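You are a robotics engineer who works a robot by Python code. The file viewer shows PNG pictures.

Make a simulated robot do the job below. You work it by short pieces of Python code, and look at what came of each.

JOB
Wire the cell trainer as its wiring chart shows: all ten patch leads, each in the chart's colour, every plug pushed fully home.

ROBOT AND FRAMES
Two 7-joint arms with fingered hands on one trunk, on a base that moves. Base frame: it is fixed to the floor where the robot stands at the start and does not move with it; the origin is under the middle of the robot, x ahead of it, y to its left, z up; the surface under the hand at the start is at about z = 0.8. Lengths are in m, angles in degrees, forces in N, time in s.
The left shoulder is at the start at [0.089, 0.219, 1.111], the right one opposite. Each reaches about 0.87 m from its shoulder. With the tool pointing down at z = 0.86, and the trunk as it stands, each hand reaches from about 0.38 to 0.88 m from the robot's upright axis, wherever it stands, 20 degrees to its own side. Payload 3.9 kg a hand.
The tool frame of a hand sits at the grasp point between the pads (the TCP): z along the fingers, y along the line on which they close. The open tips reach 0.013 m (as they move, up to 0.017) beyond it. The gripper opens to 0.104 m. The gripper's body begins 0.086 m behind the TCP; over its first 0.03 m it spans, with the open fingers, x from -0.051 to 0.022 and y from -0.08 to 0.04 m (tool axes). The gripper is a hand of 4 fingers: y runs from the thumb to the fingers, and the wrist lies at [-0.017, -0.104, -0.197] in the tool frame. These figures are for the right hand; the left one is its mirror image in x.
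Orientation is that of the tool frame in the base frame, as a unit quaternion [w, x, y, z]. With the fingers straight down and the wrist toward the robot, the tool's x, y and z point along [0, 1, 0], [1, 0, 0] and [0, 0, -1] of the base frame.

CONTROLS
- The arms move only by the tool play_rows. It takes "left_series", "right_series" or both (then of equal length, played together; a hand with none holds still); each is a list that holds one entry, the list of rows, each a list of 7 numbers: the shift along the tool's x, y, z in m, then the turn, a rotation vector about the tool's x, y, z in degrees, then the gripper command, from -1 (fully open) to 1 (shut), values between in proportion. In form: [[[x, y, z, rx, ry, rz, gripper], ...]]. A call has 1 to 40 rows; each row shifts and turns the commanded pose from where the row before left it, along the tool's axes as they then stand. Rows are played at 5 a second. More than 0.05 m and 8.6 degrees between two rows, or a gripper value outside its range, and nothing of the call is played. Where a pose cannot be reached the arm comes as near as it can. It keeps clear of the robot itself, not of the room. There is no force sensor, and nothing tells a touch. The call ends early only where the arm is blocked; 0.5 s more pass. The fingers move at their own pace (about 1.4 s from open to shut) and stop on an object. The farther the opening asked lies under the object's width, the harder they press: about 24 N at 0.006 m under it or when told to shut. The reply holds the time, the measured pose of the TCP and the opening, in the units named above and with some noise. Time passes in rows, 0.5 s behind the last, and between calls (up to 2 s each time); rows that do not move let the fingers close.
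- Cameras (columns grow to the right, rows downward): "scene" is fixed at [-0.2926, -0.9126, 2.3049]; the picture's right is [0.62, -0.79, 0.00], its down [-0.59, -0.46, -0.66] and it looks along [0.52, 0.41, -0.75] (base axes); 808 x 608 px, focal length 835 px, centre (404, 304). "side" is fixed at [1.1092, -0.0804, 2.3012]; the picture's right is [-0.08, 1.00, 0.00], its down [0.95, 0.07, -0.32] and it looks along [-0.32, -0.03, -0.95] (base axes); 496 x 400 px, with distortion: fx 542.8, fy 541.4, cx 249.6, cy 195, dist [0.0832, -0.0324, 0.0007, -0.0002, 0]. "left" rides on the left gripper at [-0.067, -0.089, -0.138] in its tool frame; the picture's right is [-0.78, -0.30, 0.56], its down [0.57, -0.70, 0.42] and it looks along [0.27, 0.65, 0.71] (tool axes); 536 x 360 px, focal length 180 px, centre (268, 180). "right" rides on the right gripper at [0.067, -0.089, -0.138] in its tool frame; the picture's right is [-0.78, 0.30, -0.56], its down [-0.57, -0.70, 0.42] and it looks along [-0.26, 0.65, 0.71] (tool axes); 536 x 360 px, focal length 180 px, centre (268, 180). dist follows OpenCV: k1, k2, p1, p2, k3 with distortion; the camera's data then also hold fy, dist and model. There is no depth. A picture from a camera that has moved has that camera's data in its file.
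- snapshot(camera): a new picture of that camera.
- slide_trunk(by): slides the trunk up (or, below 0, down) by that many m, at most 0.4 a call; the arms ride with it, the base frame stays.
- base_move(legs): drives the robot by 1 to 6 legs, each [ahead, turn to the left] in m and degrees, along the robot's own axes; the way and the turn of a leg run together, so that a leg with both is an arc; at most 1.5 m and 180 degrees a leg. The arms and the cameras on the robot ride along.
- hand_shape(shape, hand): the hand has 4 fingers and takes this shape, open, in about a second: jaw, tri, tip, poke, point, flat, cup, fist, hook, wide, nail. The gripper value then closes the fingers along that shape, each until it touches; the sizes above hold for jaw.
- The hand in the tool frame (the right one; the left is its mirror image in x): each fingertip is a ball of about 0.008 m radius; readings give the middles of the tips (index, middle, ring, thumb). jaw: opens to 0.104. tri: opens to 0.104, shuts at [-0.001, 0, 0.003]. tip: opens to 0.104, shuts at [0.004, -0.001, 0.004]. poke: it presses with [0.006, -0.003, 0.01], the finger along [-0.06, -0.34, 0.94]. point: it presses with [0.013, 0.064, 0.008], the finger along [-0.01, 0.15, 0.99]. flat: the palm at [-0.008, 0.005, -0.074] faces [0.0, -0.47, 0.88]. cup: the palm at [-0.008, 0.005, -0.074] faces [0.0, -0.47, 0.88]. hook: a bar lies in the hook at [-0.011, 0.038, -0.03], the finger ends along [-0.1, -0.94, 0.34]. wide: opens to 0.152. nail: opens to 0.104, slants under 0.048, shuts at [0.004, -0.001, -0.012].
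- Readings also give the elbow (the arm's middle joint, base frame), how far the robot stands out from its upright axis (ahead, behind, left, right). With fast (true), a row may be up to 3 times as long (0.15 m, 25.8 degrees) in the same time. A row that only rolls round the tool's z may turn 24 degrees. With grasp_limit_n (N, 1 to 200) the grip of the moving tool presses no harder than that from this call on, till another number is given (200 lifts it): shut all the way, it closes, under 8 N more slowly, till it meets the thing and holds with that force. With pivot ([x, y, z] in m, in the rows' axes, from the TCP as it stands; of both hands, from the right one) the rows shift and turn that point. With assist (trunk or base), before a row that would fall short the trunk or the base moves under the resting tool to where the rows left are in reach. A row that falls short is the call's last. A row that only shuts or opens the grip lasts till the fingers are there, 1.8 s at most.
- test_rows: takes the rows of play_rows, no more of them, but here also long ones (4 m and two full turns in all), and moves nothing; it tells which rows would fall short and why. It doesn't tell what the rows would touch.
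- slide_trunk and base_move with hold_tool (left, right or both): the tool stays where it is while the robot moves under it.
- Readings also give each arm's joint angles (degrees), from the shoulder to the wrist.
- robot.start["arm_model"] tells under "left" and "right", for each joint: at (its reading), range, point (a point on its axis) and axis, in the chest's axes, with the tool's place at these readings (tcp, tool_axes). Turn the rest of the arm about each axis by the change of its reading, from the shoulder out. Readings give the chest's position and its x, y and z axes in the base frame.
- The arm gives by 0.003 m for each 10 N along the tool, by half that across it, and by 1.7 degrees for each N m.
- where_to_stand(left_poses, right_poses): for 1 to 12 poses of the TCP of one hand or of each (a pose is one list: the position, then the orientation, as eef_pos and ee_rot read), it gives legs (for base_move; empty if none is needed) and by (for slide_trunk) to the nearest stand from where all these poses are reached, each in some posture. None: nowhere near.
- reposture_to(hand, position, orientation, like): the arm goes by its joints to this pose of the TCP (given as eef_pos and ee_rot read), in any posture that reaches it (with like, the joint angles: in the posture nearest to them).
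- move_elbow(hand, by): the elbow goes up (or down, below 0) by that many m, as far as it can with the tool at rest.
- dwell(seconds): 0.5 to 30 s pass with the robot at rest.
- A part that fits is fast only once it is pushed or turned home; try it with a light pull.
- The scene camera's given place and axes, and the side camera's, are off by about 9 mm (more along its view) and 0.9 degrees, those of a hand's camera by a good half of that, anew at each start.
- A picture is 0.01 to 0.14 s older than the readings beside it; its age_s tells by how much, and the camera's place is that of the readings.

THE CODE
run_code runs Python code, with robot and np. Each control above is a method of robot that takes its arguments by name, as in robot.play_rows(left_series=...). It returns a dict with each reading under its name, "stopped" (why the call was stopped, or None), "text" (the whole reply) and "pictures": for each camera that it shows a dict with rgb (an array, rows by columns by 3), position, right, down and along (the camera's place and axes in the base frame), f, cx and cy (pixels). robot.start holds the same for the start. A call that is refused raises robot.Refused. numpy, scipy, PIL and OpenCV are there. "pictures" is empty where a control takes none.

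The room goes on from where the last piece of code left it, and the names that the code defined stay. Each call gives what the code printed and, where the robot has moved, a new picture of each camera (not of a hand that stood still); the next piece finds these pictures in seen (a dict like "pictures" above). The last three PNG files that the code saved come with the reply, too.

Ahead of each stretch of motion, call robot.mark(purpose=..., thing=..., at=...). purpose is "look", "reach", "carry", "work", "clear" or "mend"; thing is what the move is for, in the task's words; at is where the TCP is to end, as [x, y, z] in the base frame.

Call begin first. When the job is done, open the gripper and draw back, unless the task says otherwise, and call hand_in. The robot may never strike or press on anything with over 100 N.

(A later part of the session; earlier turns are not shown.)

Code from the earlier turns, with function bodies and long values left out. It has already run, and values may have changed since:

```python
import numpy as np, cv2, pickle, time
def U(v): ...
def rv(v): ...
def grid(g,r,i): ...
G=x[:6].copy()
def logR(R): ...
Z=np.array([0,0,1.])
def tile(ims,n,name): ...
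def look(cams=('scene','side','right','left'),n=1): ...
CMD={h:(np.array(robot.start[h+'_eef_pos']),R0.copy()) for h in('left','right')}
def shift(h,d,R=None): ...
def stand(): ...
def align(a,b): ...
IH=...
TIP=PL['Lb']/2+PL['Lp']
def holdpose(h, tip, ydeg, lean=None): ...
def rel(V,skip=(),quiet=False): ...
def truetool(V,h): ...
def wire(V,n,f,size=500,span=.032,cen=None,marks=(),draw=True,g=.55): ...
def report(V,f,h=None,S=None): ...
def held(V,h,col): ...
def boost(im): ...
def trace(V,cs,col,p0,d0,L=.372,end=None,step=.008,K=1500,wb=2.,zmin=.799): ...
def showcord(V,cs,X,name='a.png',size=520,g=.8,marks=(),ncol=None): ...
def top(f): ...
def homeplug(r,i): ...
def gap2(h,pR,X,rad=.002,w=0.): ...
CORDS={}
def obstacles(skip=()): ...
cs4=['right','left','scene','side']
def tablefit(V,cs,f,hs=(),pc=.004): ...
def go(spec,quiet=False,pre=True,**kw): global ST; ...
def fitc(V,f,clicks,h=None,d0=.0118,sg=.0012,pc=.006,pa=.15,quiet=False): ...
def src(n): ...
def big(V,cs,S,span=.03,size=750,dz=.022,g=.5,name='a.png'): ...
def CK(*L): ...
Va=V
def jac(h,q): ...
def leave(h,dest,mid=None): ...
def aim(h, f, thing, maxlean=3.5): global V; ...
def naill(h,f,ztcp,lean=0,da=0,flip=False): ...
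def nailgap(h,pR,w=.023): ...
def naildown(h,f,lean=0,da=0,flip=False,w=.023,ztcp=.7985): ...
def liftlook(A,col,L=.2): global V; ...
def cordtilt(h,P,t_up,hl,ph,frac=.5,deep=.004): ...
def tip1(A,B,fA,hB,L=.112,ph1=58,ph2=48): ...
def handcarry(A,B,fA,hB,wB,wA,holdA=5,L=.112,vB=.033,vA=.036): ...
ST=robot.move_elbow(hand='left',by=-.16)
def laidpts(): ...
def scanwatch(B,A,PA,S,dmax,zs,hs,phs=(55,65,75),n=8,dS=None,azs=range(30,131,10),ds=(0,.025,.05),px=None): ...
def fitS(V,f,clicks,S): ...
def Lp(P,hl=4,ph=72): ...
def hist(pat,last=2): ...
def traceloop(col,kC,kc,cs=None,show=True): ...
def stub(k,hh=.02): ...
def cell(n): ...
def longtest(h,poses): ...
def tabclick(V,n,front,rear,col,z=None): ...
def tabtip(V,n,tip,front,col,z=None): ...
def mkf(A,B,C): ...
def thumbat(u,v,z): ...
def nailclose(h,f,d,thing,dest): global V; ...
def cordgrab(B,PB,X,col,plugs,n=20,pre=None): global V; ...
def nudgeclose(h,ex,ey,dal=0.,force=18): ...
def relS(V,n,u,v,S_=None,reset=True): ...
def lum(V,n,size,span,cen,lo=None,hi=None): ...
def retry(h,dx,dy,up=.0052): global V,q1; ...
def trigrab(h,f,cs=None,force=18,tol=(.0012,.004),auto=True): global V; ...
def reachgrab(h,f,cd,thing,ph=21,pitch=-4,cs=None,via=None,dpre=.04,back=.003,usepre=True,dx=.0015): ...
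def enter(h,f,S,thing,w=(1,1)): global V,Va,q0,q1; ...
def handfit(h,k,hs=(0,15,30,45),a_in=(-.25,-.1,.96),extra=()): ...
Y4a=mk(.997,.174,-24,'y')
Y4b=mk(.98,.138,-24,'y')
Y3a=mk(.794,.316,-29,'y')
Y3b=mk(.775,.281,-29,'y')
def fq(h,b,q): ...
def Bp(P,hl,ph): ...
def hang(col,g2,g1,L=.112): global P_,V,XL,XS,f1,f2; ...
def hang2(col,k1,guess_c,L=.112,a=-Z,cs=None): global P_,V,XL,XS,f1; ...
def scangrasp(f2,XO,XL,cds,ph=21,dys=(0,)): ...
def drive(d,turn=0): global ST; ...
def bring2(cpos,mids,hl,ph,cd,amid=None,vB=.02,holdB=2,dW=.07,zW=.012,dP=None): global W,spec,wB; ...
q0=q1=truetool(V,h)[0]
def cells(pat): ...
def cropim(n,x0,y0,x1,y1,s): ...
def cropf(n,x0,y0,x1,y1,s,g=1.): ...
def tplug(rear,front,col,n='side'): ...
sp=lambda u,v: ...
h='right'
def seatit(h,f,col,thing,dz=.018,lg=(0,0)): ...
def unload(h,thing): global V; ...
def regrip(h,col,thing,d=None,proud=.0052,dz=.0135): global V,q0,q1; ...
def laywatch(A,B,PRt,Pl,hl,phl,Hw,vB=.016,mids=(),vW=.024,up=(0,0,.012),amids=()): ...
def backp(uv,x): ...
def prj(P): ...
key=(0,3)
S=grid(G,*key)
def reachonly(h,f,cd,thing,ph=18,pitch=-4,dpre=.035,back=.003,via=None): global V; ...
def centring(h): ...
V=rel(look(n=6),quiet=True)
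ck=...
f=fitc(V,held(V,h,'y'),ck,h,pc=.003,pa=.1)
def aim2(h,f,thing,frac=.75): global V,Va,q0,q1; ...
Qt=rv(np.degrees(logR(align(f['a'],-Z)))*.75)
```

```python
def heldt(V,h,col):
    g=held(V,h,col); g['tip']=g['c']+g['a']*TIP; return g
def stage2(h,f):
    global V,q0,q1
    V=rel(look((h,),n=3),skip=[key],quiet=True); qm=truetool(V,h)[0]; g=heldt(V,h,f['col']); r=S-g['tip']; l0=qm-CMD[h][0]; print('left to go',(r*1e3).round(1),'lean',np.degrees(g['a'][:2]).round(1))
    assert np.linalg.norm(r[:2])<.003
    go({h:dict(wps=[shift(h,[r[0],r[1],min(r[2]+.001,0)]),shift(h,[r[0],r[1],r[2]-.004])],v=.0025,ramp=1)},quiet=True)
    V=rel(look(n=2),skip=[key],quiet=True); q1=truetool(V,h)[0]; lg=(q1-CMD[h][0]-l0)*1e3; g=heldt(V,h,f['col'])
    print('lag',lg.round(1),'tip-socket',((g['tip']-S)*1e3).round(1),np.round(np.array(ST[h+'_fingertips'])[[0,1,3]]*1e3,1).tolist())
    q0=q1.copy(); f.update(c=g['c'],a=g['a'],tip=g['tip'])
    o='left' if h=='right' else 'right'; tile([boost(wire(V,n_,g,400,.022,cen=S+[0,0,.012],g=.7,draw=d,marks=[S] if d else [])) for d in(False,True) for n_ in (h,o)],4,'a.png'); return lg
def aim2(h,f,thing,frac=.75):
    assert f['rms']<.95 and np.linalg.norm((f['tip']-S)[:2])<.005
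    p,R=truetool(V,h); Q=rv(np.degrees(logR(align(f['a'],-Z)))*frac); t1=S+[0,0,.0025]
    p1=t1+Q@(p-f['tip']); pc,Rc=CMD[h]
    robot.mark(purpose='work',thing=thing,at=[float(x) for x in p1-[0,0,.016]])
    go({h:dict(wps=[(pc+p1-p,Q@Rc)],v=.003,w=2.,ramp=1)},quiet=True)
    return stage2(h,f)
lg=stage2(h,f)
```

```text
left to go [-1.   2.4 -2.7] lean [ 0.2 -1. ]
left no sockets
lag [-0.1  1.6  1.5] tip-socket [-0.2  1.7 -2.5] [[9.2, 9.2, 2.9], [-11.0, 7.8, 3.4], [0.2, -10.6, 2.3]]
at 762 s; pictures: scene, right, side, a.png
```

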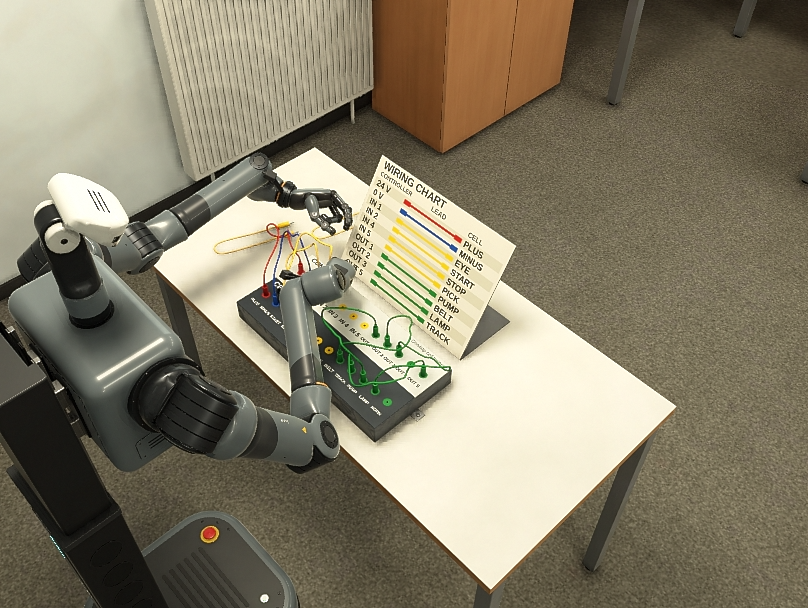

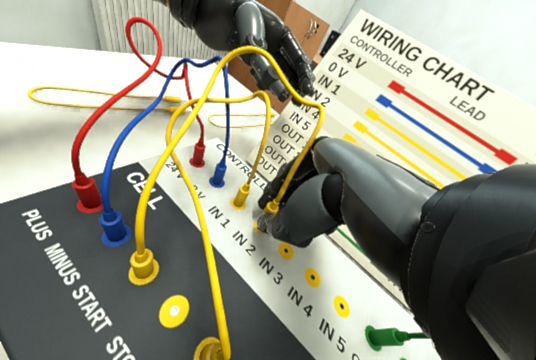

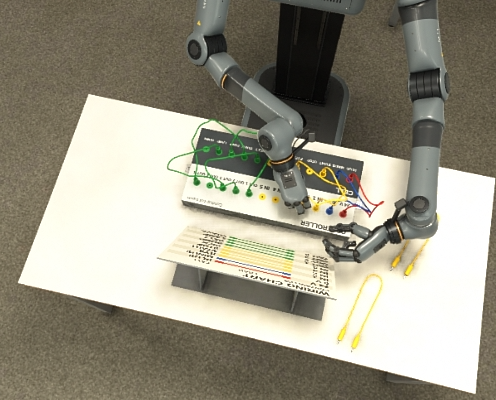

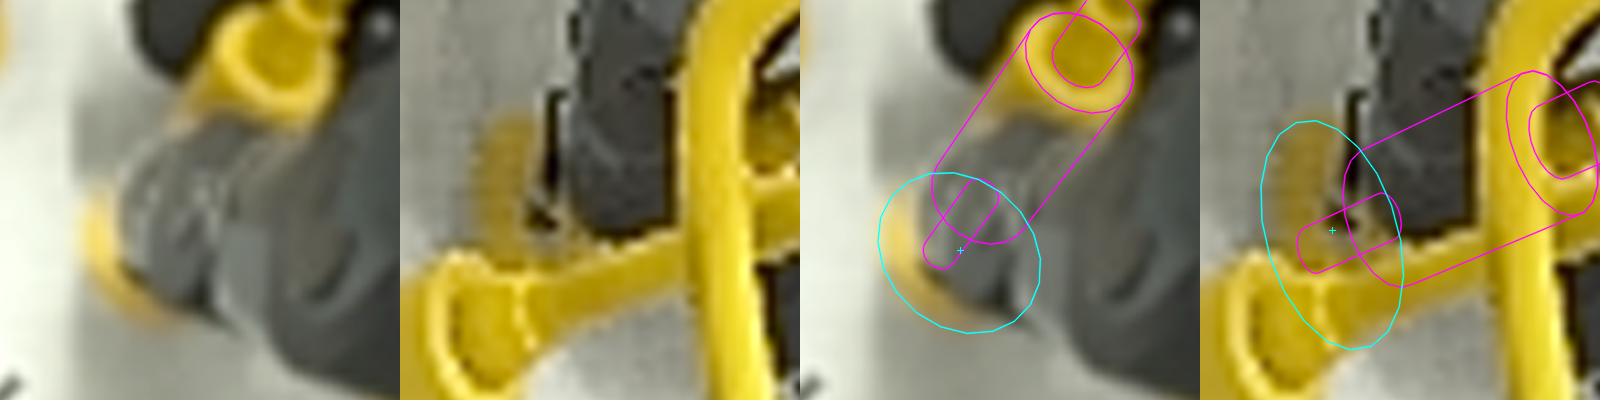

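```python
go({h:dict(wps=[shift(h,[0.0001,-.0011,-.001])],n=2)},quiet=True)
V=rel(look(n=6),skip=[key],quiet=True); q1=truetool(V,h)[0]; g=heldt(V,h,'y'); print('tip-socket',((g['tip']-S)*1e3).round(1),'true-cmd',((q1-CMD[h][0])*1e3).round(1),np.round(np.array(ST[h+'_fingertips'])[[0,1,3]]*1e3,1).tolist())
big(V,['right','left'],S,span=.024,dz=.014,g=.7); tile([boost(wire(V,n_,g,600,.024,cen=S+[0,0,.014],g=.7,marks=[S])) for n_ in('right','left')],2,'b.png')
```

```text
left no sockets
tip-socket [-0.7  0.8 -3.2] true-cmd [-0.1  2.   3.6] [[7.3, 10.2, 3.9], [-12.0, 9.2, 3.8], [-0.7, -9.3, 1.3]]
at 763 s; pictures: scene, side, a.png, b.png
```

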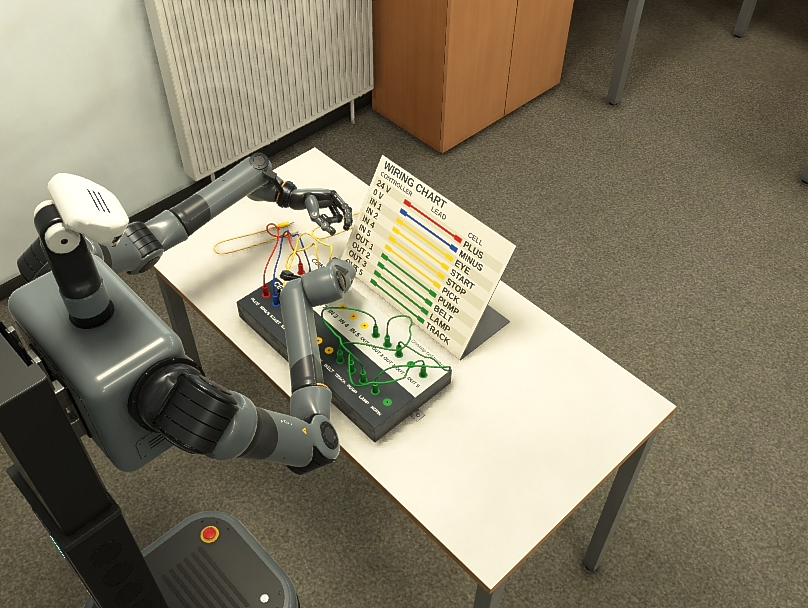

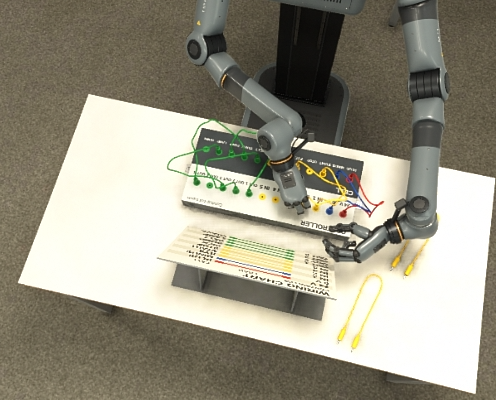

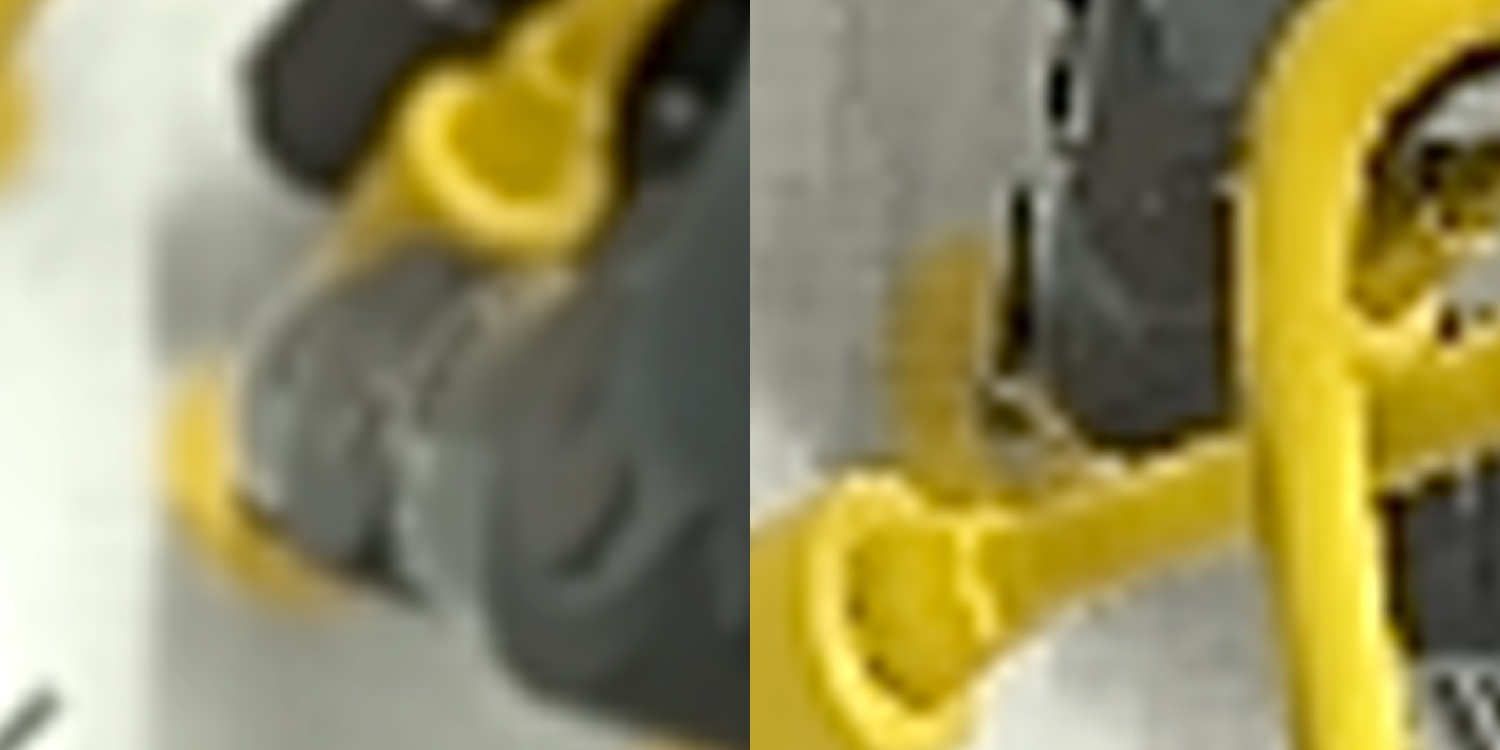

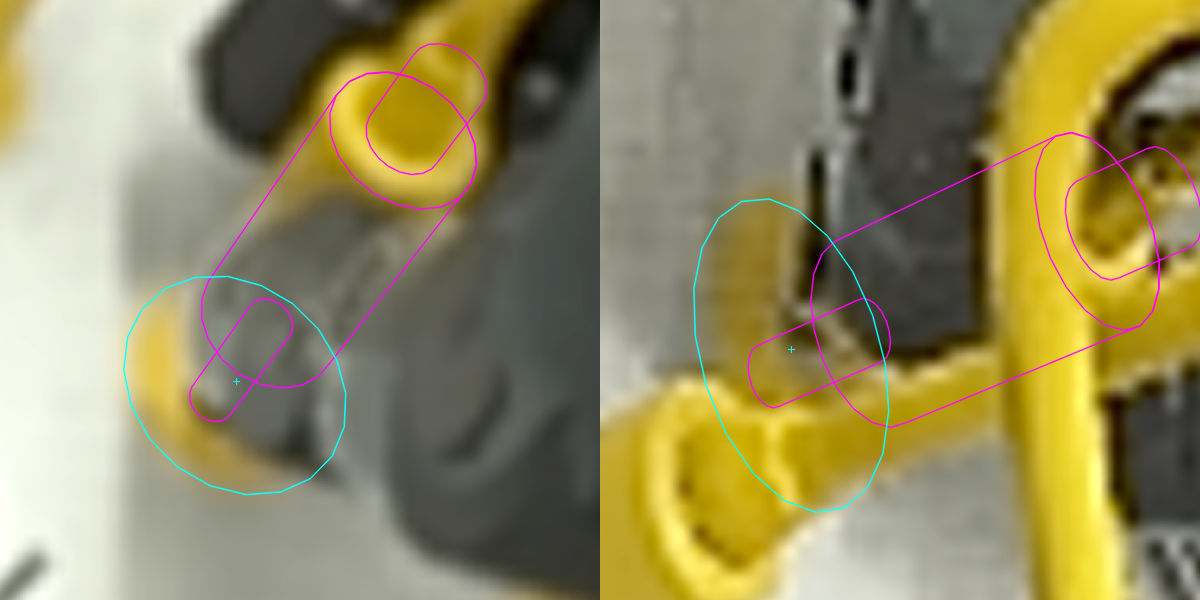

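```python
q0=q1.copy(); f.update(c=g['c'],a=np.array([0,0,-1.]),tip=g['tip'])
ok=seatit(h,f,'y','yellow plug in IN 2',dz=.0172,lg=(-.9,.8)); print(ok)
```

```text
left no sockets
pressed: moved [  0.   -0.7 -10.4] tcp z 0.8736 true-cmd [-0.8  1.9 10.4] tips [[7.3, 10.2, 3.9], [-12.0, 9.2, 3.8], [0.6, -8.8, 1.9]]
stop - expected mm -0.1
left no sockets
pull: rose [ 0.6 -0.2  1.1] true-cmd-off [ 0.  -0.8 -1.7]
left no sockets
True
at 766 s; pictures: scene, right, side, a.png
```

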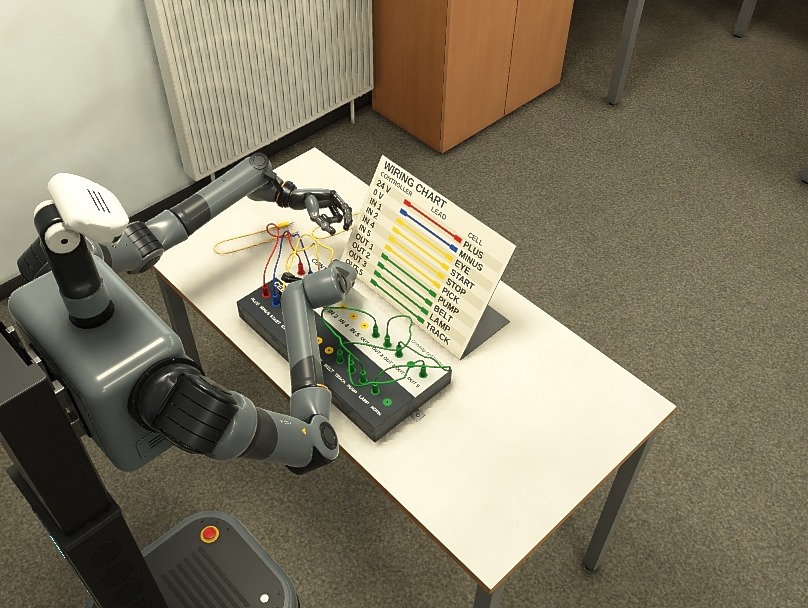

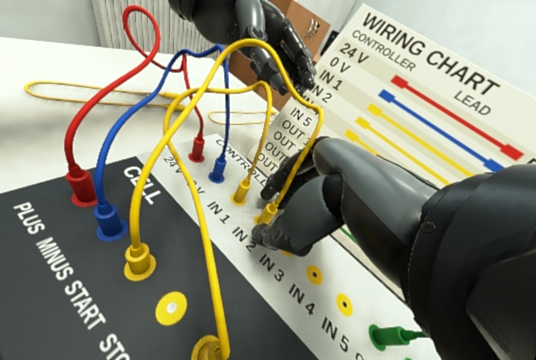

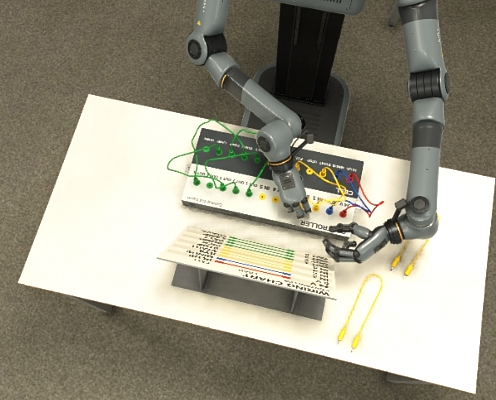

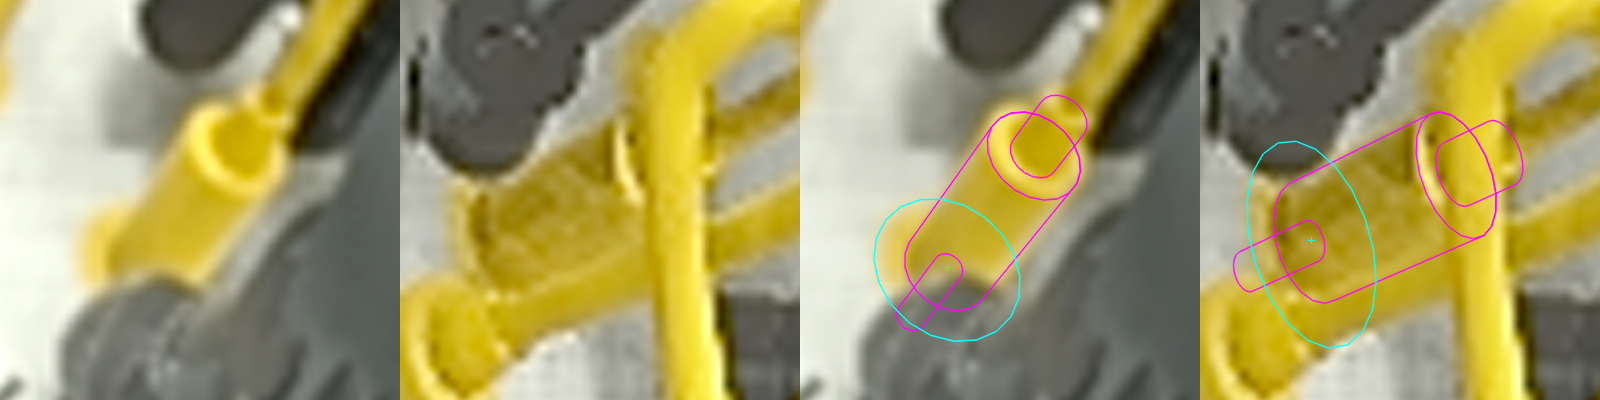

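```python
V=rel(look(n=6),quiet=True); old={k:v.copy() for k,v in CORDS.items()}
A_=[traceloop('y',3,2,show=False),traceloop('y',2,4,show=False),traceloop('b',1,1,show=False),traceloop('r',0,0,show=False)]
showcord(V,cs4,np.concatenate(A_[:2]),size=700,ncol=2)
```

```text
left no sockets
[[0.546, 0.067, 0.888], [0.557, 0.077, 0.916], [0.573, 0.082, 0.944], [0.592, 0.08, 0.969], [0.617, 0.088, 0.984], [0.643, 0.105, 0.981], [0.649, 0.118, 0.955], [0.627, 0.115, 0.932], [0.6, 0.105, 0.921], [0.594, 0.076, 0.914], [0.612, 0.052, 0.902], [0.632, 0.03, 0.89]]
[[0.535, -0.008, 0.888], [0.548, 0.008, 0.911], [0.565, 0.034, 0.915], [0.583, 0.059, 0.912], [0.594, 0.088, 0.92], [0.607, 0.113, 0.934], [0.635, 0.119, 0.947], [0.658, 0.1, 0.954], [0.664, 0.074, 0.971], [0.654, 0.059, 0.947], [0.648, 0.052, 0.916], [0.651, 0.052, 0.885]]
[[0.552, 0.105, 0.888], [0.562, 0.113, 0.917], [0.585, 0.126, 0.932], [0.61, 0.145, 0.925], [0.635, 0.163, 0.918], [0.659, 0.183, 0.915], [0.674, 0.183, 0.939], [0.67, 0.158, 0.956], [0.666, 0.132, 0.972], [0.657, 0.108, 0.966], [0.653, 0.096, 0.937], [0.65, 0.087, 0.907]]
[[0.558, 0.142, 0.888], [0.565, 0.144, 0.919], [0.591, 0.154, 0.932], [0.621, 0.164, 0.939], [0.648, 0.178, 0.947], [0.663, 0.197, 0.966], [0.649, 0.213, 0.953], [0.662, 0.199, 0.93], [0.682, 0.178, 0.932], [0.663, 0.158, 0.943], [0.659, 0.138, 0.921], [0.664, 0.128, 0.892]]
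at 766 s; pictures: a.png
```

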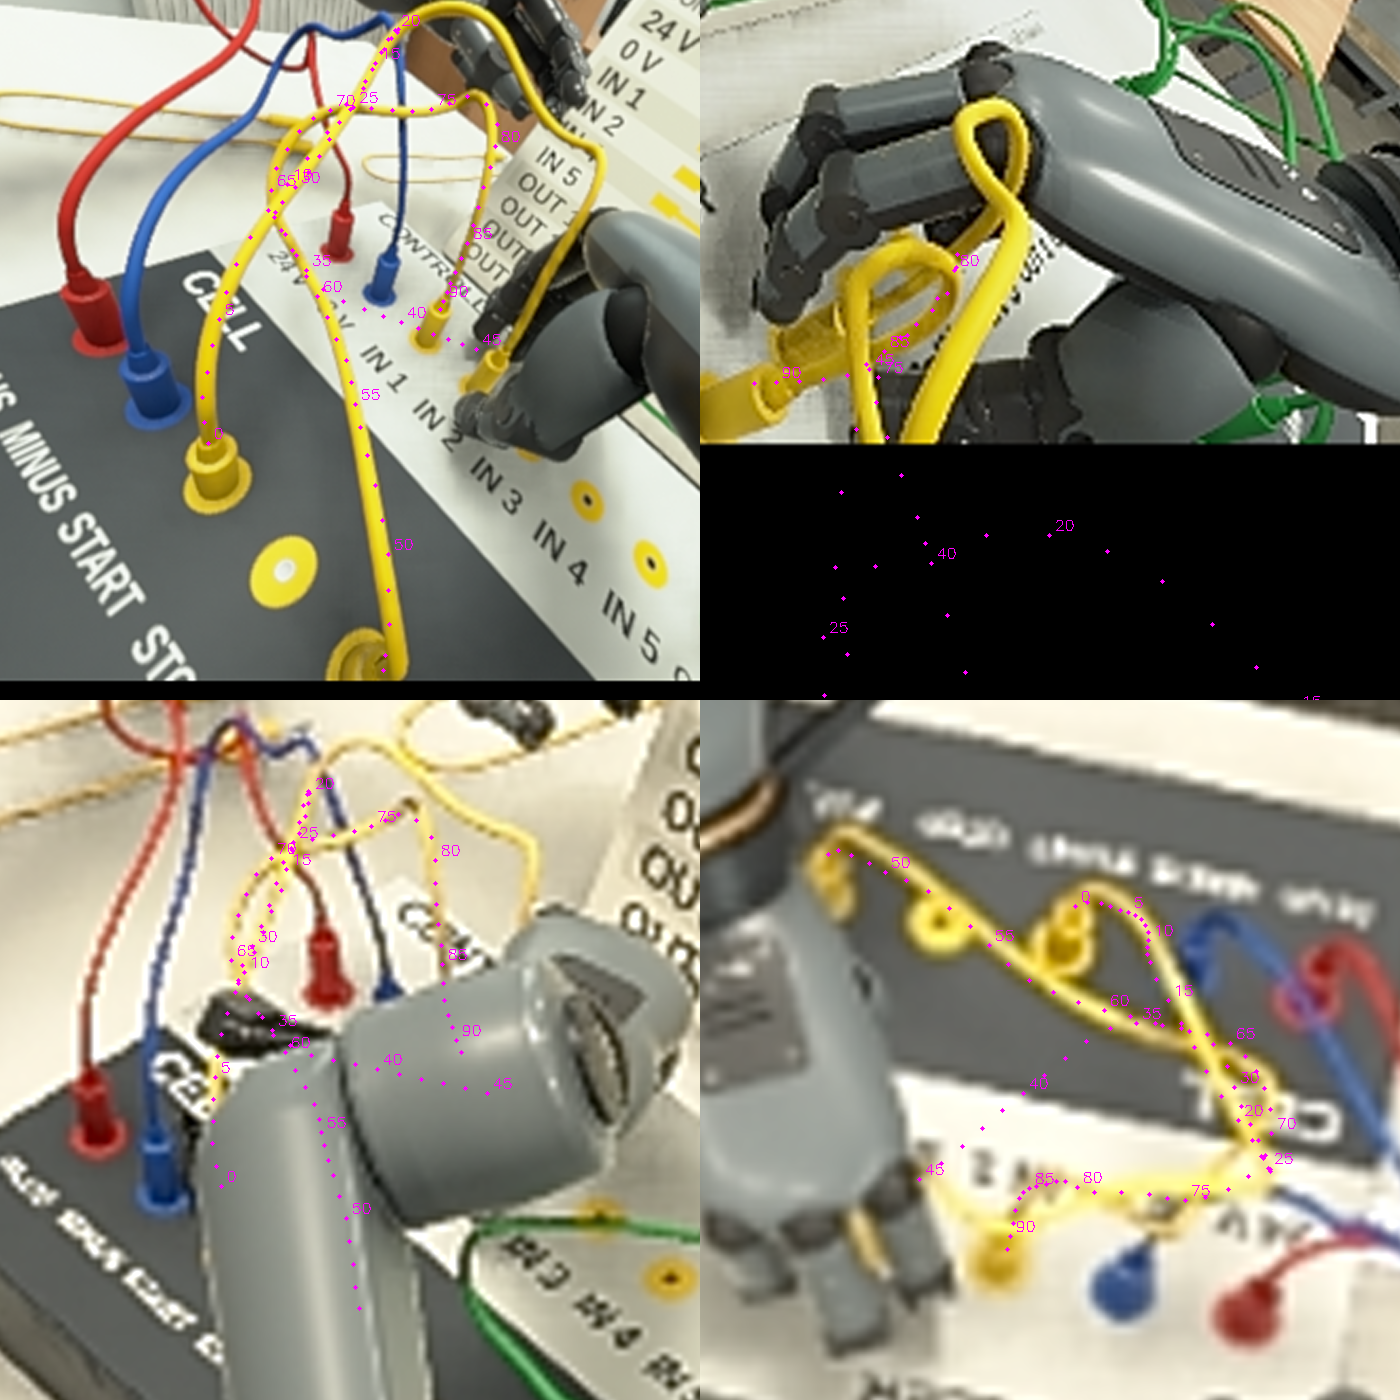

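```python
XB=A_[0][:19]; hm3=homeplug(0,3)
X2=trace(V,['right','scene','side'],'y',top(hm3),Z,L=.36-.144,end=XB[-1],plugs=[hm3],K=1200); print(X2[::3].round(3).tolist())
CORDS['3-2']=np.r_[XB,X2[::-1]]
showcord(V,['right','scene','side'],CORDS['3-2'],size=500,ncol=3)
IH['left']=(np.array([.002,.0008,.0068]),U([.22,-.12,.96])); IH['right']=(np.array([-.002,.0008,.0068]),U([-.22,-.12,.96]))
b1=stand()
for k in((1,3),(0,5),(1,5),(0,6)):
  for h_,hs_ in(('right',(0,15,30,45)),('left',(-15,-30,-45,-60))):
    s=''
    for hdg in hs_:
        q=holdpose(h_,grid(G,*k)-[0,0,.0135],hdg)
        g={c:min(gap2(h_,(q[0]+Z*dz,q[1]),CORDS[c],.002,w_)[0] for dz,w_ in((0,.026),(.02,.004))) for c in CORDS}; c=sorted(g,key=g.get)[:2]
        s+=' | %d m%s pl %.0f %s %.0f %s %.0f'%(hdg,fq(h_,b1,q),min(gap2(h_,q,obstacles(()),.006,w_)[0] for w_ in(.004,.026)),c[0],g[c[0]],c[1],g[c[1]])
    print(k,h_[0],s)
for nm in('Y3a','Y3b','Y4a','Y4b'):
    g_=tablefit(V,['side','scene'] if nm[1]=='3' else ['side'],globals()[nm]); print(nm,globals()[nm]['c'],g_['c'],round(g_['az']),round(g_['rms'],2))
```

```text
[[0.644, 0.014, 0.888], [0.645, 0.017, 0.912], [0.651, 0.019, 0.935], [0.658, 0.021, 0.958], [0.672, 0.03, 0.974], [0.671, 0.053, 0.978], [0.668, 0.075, 0.988], [0.664, 0.097, 0.993], [0.643, 0.103, 0.985], [0.623, 0.095, 0.975]]
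(1, 3) r  | 0 m 37 pl 3 2-4 -7 3-2 19 | 15 m 36 pl 7 2-4 -8 3-2 17 | 30 m 37 pl 8 2-4 -6 7-9 -3 | 45 m 39 pl 2 7-9 -19 2-4 -9
(1, 3) l  | -15 m 21 pl 3 3-2 -8 2-4 -7 | -30 m 21 pl 6 2-4 -9 3-2 -4 | -45 m 23 pl 8 2-4 -8 3-2 -6 | -60 m 28 pl 3 2-4 -7 3-2 -7
(0, 5) r  | 0 m 46 pl 25 7-9 -10 8-7 45 | 15 m 46 pl 29 7-9 2 8-7 42 | 30 m 48 pl 36 7-9 -1 8-7 32 | 45 m 54 pl 28 7-9 -3 8-7 17
(0, 5) l  | -15 m 42 pl 25 7-9 12 3-2 17 | -30 m 43 pl 28 3-2 12 7-9 34 | -45 m 46 pl 35 3-2 4 2-4 30 | -60 m 51 pl 30 3-2 -4 2-4 16
(1, 5) r  | 0 m 30 pl 15 7-9 -7 2-4 19 | 15 m 28 pl 13 7-9 -17 2-4 17 | 30 m 30 pl 8 7-9 -34 2-4 12 | 45 m 33 pl 2 7-9 -17 2-4 5
(1, 5) l  | -15 m 25 pl 3 2-4 -5 7-9 25 | -30 m 25 pl 6 2-4 -2 7-9 20 | -45 m 26 pl 12 2-4 6 7-9 15 | -60 m 29 pl 6 7-9 11 2-4 12
(0, 6) r  | 0 m 43 pl 3 7-9 -12 8-7 14 | 15 m 43 pl 7 7-9 -5 8-7 10 | 30 m 46 pl 13 7-9 -1 8-7 5 | 45 m 52 pl 5 8-7 -2 7-9 -0
(0, 6) l  | -15 m 46 pl 16 7-9 3 3-2 52 | -30 m 45 pl 14 7-9 10 3-2 46 | -45 m 47 pl 8 7-9 14 3-2 24 | -60 m 52 pl 3 7-9 6 3-2 16
Y3a [0.794  0.316  0.8042] [0.7927 0.3153 0.8037] -29 0.15
Y3b [0.775  0.281  0.8042] [0.7737 0.2801 0.8044] -30 0.29
Y4a [0.997  0.174  0.8042] [0.9961 0.1738 0.8042] -23 0.13
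Y4b [0.98   0.138  0.8042] [0.9793 0.1377 0.8042] -24 0.11
at 766 s; pictures: a.png
```

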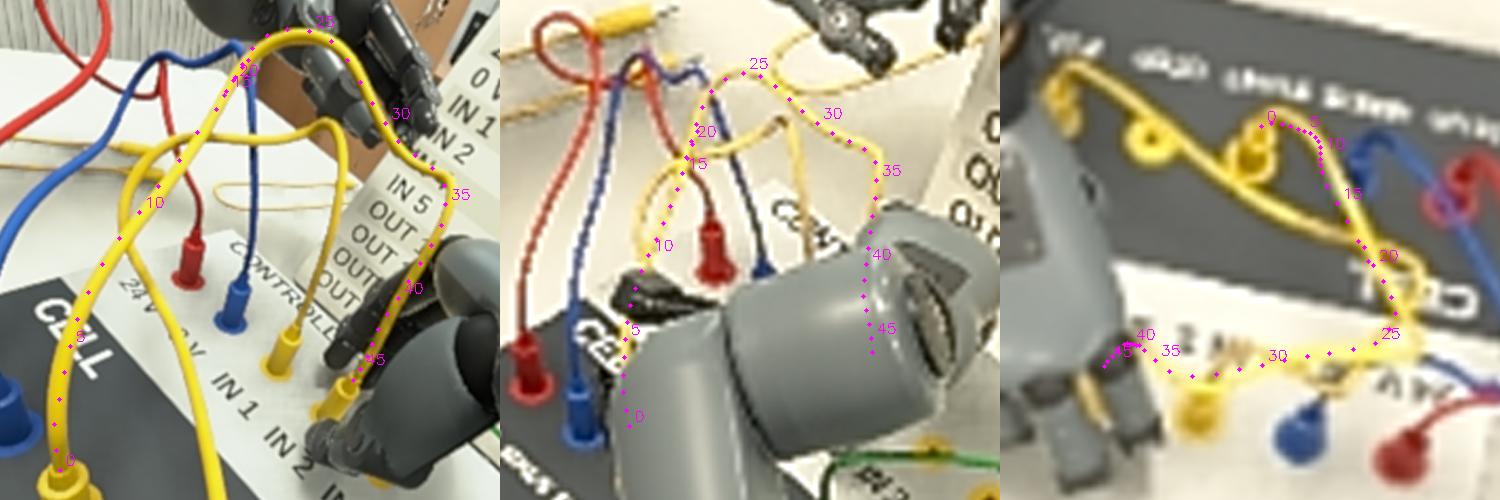

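```python
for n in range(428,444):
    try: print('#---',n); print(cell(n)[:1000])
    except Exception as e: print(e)
V=rel(look(n=4),quiet=True)
from PIL import Image
print(type(V['side']),V['side'].keys())
```

```text
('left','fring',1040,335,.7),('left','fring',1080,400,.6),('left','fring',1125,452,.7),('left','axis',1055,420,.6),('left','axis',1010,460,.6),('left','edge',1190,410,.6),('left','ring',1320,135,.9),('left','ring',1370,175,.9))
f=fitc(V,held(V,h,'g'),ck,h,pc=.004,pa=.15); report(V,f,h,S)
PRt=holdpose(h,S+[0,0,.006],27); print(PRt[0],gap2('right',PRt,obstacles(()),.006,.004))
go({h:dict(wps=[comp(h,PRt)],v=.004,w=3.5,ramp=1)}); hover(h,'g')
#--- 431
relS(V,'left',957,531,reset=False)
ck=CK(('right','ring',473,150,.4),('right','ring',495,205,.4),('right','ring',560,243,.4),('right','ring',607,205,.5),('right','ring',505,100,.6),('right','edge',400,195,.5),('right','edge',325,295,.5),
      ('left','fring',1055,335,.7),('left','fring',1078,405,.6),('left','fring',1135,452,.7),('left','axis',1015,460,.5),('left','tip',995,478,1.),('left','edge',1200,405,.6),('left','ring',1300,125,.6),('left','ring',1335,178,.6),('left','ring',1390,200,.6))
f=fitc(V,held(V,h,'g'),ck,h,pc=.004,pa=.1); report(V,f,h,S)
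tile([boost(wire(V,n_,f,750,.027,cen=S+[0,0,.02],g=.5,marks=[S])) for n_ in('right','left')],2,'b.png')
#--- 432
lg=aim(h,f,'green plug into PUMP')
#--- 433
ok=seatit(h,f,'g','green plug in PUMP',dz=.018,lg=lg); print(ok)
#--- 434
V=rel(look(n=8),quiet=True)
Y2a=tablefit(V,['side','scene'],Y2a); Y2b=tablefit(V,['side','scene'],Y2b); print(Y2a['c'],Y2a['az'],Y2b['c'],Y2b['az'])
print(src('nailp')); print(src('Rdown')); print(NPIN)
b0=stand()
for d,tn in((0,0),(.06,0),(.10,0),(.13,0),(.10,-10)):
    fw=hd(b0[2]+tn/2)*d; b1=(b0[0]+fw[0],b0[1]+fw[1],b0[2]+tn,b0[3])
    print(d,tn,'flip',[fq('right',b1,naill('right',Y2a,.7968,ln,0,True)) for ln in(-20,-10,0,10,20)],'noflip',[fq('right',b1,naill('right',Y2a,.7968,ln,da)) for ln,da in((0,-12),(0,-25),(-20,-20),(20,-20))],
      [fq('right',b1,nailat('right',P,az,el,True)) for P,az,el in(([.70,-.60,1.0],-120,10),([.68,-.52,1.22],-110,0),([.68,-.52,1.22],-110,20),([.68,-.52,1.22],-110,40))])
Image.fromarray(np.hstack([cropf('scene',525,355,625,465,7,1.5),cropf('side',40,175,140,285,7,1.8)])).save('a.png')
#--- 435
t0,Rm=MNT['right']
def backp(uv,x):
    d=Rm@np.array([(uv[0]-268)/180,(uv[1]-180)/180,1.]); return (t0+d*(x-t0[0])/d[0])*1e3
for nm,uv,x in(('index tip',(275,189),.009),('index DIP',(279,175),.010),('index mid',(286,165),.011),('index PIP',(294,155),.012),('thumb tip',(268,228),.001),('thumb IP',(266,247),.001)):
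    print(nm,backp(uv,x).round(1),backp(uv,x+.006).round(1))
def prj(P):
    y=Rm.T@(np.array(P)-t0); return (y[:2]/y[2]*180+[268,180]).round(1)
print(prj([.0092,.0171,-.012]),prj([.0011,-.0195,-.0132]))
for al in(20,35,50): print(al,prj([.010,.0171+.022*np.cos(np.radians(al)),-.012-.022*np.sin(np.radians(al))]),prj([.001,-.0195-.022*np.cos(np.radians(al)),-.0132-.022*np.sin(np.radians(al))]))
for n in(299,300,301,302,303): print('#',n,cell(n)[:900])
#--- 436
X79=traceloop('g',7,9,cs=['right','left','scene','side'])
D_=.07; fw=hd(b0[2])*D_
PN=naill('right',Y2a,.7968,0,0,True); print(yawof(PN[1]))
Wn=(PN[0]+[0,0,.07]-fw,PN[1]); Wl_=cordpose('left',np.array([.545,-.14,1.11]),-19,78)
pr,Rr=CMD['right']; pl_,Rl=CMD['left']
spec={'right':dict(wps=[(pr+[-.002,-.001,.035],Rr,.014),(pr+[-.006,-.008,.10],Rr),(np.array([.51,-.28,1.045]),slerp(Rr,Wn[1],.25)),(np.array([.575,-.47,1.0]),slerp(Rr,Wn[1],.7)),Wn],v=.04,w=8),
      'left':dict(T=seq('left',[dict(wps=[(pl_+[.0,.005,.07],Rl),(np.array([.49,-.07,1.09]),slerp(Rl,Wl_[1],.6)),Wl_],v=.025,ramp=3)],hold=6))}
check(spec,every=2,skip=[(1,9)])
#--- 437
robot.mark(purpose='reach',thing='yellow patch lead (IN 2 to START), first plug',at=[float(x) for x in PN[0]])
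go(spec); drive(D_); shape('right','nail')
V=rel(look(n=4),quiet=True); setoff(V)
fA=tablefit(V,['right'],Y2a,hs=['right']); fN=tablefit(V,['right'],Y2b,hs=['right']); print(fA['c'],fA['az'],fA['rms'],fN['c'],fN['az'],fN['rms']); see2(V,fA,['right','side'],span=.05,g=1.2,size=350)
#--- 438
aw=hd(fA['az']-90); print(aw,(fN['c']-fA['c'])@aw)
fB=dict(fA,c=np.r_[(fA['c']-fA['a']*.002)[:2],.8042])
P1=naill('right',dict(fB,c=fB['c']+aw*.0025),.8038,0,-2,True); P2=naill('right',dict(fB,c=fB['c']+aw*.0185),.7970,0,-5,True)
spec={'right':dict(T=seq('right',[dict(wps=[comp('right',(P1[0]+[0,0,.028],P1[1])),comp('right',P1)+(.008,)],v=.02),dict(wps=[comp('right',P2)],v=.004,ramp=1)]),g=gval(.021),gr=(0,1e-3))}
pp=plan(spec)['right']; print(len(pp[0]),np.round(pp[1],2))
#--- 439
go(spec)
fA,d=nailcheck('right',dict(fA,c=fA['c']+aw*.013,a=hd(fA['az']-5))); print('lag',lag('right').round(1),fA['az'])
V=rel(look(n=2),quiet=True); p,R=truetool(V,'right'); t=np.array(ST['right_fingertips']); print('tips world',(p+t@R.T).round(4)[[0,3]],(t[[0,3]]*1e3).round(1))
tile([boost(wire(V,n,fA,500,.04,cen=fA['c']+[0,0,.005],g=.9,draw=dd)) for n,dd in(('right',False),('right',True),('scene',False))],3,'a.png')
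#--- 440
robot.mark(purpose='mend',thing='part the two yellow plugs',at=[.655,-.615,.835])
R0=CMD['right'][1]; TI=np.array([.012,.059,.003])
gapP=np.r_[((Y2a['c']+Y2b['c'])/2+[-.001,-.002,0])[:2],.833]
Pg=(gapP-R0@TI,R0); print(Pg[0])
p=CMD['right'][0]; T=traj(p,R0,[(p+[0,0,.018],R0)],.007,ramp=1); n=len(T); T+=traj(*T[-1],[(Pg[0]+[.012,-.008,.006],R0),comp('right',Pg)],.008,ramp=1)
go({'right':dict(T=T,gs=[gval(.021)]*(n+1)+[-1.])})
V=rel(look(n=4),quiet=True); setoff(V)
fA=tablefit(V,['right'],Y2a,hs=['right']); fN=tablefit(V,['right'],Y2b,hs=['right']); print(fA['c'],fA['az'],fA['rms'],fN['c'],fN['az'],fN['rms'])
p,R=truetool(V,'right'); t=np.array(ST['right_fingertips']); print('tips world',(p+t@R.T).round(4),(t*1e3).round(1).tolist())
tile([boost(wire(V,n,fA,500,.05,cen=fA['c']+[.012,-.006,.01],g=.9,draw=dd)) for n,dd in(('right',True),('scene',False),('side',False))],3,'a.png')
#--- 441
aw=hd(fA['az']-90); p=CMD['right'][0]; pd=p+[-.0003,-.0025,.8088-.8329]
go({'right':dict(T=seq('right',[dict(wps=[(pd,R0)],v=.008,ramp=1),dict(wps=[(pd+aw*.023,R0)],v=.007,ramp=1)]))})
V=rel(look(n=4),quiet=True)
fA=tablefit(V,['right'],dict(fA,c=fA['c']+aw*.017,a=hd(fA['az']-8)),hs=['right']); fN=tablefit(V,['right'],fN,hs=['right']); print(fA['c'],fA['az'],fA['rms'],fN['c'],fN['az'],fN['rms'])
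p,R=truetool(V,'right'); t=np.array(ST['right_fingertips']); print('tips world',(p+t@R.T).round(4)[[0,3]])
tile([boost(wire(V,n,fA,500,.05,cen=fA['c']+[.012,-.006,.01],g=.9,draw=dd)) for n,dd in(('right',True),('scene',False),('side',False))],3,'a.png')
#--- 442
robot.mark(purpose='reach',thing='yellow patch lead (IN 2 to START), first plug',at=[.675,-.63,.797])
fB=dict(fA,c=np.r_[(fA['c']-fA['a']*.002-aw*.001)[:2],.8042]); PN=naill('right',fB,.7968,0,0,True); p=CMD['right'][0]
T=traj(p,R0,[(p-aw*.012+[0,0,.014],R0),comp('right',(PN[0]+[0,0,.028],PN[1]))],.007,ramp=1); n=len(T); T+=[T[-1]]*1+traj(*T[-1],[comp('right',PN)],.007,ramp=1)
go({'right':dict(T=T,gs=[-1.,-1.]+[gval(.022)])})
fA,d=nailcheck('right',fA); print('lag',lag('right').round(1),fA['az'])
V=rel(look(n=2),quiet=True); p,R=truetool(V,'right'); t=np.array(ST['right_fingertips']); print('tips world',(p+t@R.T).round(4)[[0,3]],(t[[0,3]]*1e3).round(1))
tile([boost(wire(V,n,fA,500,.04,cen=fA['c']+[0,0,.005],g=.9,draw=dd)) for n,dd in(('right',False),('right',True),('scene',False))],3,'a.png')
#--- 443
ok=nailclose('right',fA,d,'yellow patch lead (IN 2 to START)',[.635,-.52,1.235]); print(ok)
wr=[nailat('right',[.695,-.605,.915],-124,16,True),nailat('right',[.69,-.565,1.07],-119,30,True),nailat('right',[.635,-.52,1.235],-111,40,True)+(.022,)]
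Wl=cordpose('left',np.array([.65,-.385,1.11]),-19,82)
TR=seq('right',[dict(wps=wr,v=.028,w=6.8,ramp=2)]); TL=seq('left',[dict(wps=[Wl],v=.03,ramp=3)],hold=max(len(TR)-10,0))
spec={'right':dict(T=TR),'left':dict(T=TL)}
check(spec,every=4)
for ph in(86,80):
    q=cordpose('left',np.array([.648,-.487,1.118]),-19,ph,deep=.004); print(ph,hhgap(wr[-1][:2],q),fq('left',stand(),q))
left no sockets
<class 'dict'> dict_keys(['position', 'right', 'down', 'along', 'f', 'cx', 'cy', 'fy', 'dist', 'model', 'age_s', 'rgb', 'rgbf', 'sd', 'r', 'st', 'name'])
at 766 s; pictures: none, as the robot has not moved
```

```python
Image.fromarray(V['scene']['rgb'] if V['scene']['rgb'].dtype==np.uint8 else V['scene']['rgb'].astype(np.uint8)).resize((1212,912),Image.LANCZOS).save('a.png')
Image.fromarray(V['side']['rgb'].astype(np.uint8)).resize((1240,1000),Image.LANCZOS).save('b.png')
print(stand(),Y3a,Y3b,Y4a,Y4b)
```

```text
(0.0403, 0.003, np.float64(-8.45341932944845), 1.2347) {'c': array([0.794 , 0.316 , 0.8042]), 'a': array([ 0.8746, -0.4848,  0.    ]), 'az': -29, 'col': 'y'} {'c': array([0.775 , 0.281 , 0.8042]), 'a': array([ 0.8746, -0.4848,  0.    ]), 'az': -29, 'col': 'y'} {'c': array([0.997 , 0.174 , 0.8042]), 'a': array([ 0.9135, -0.4067,  0.    ]), 'az': -24, 'col': 'y'} {'c': array([0.98  , 0.138 , 0.8042]), 'a': array([ 0.9135, -0.4067,  0.    ]), 'az': -24, 'col': 'y'}
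at 766 s; pictures: a.png, b.png
```

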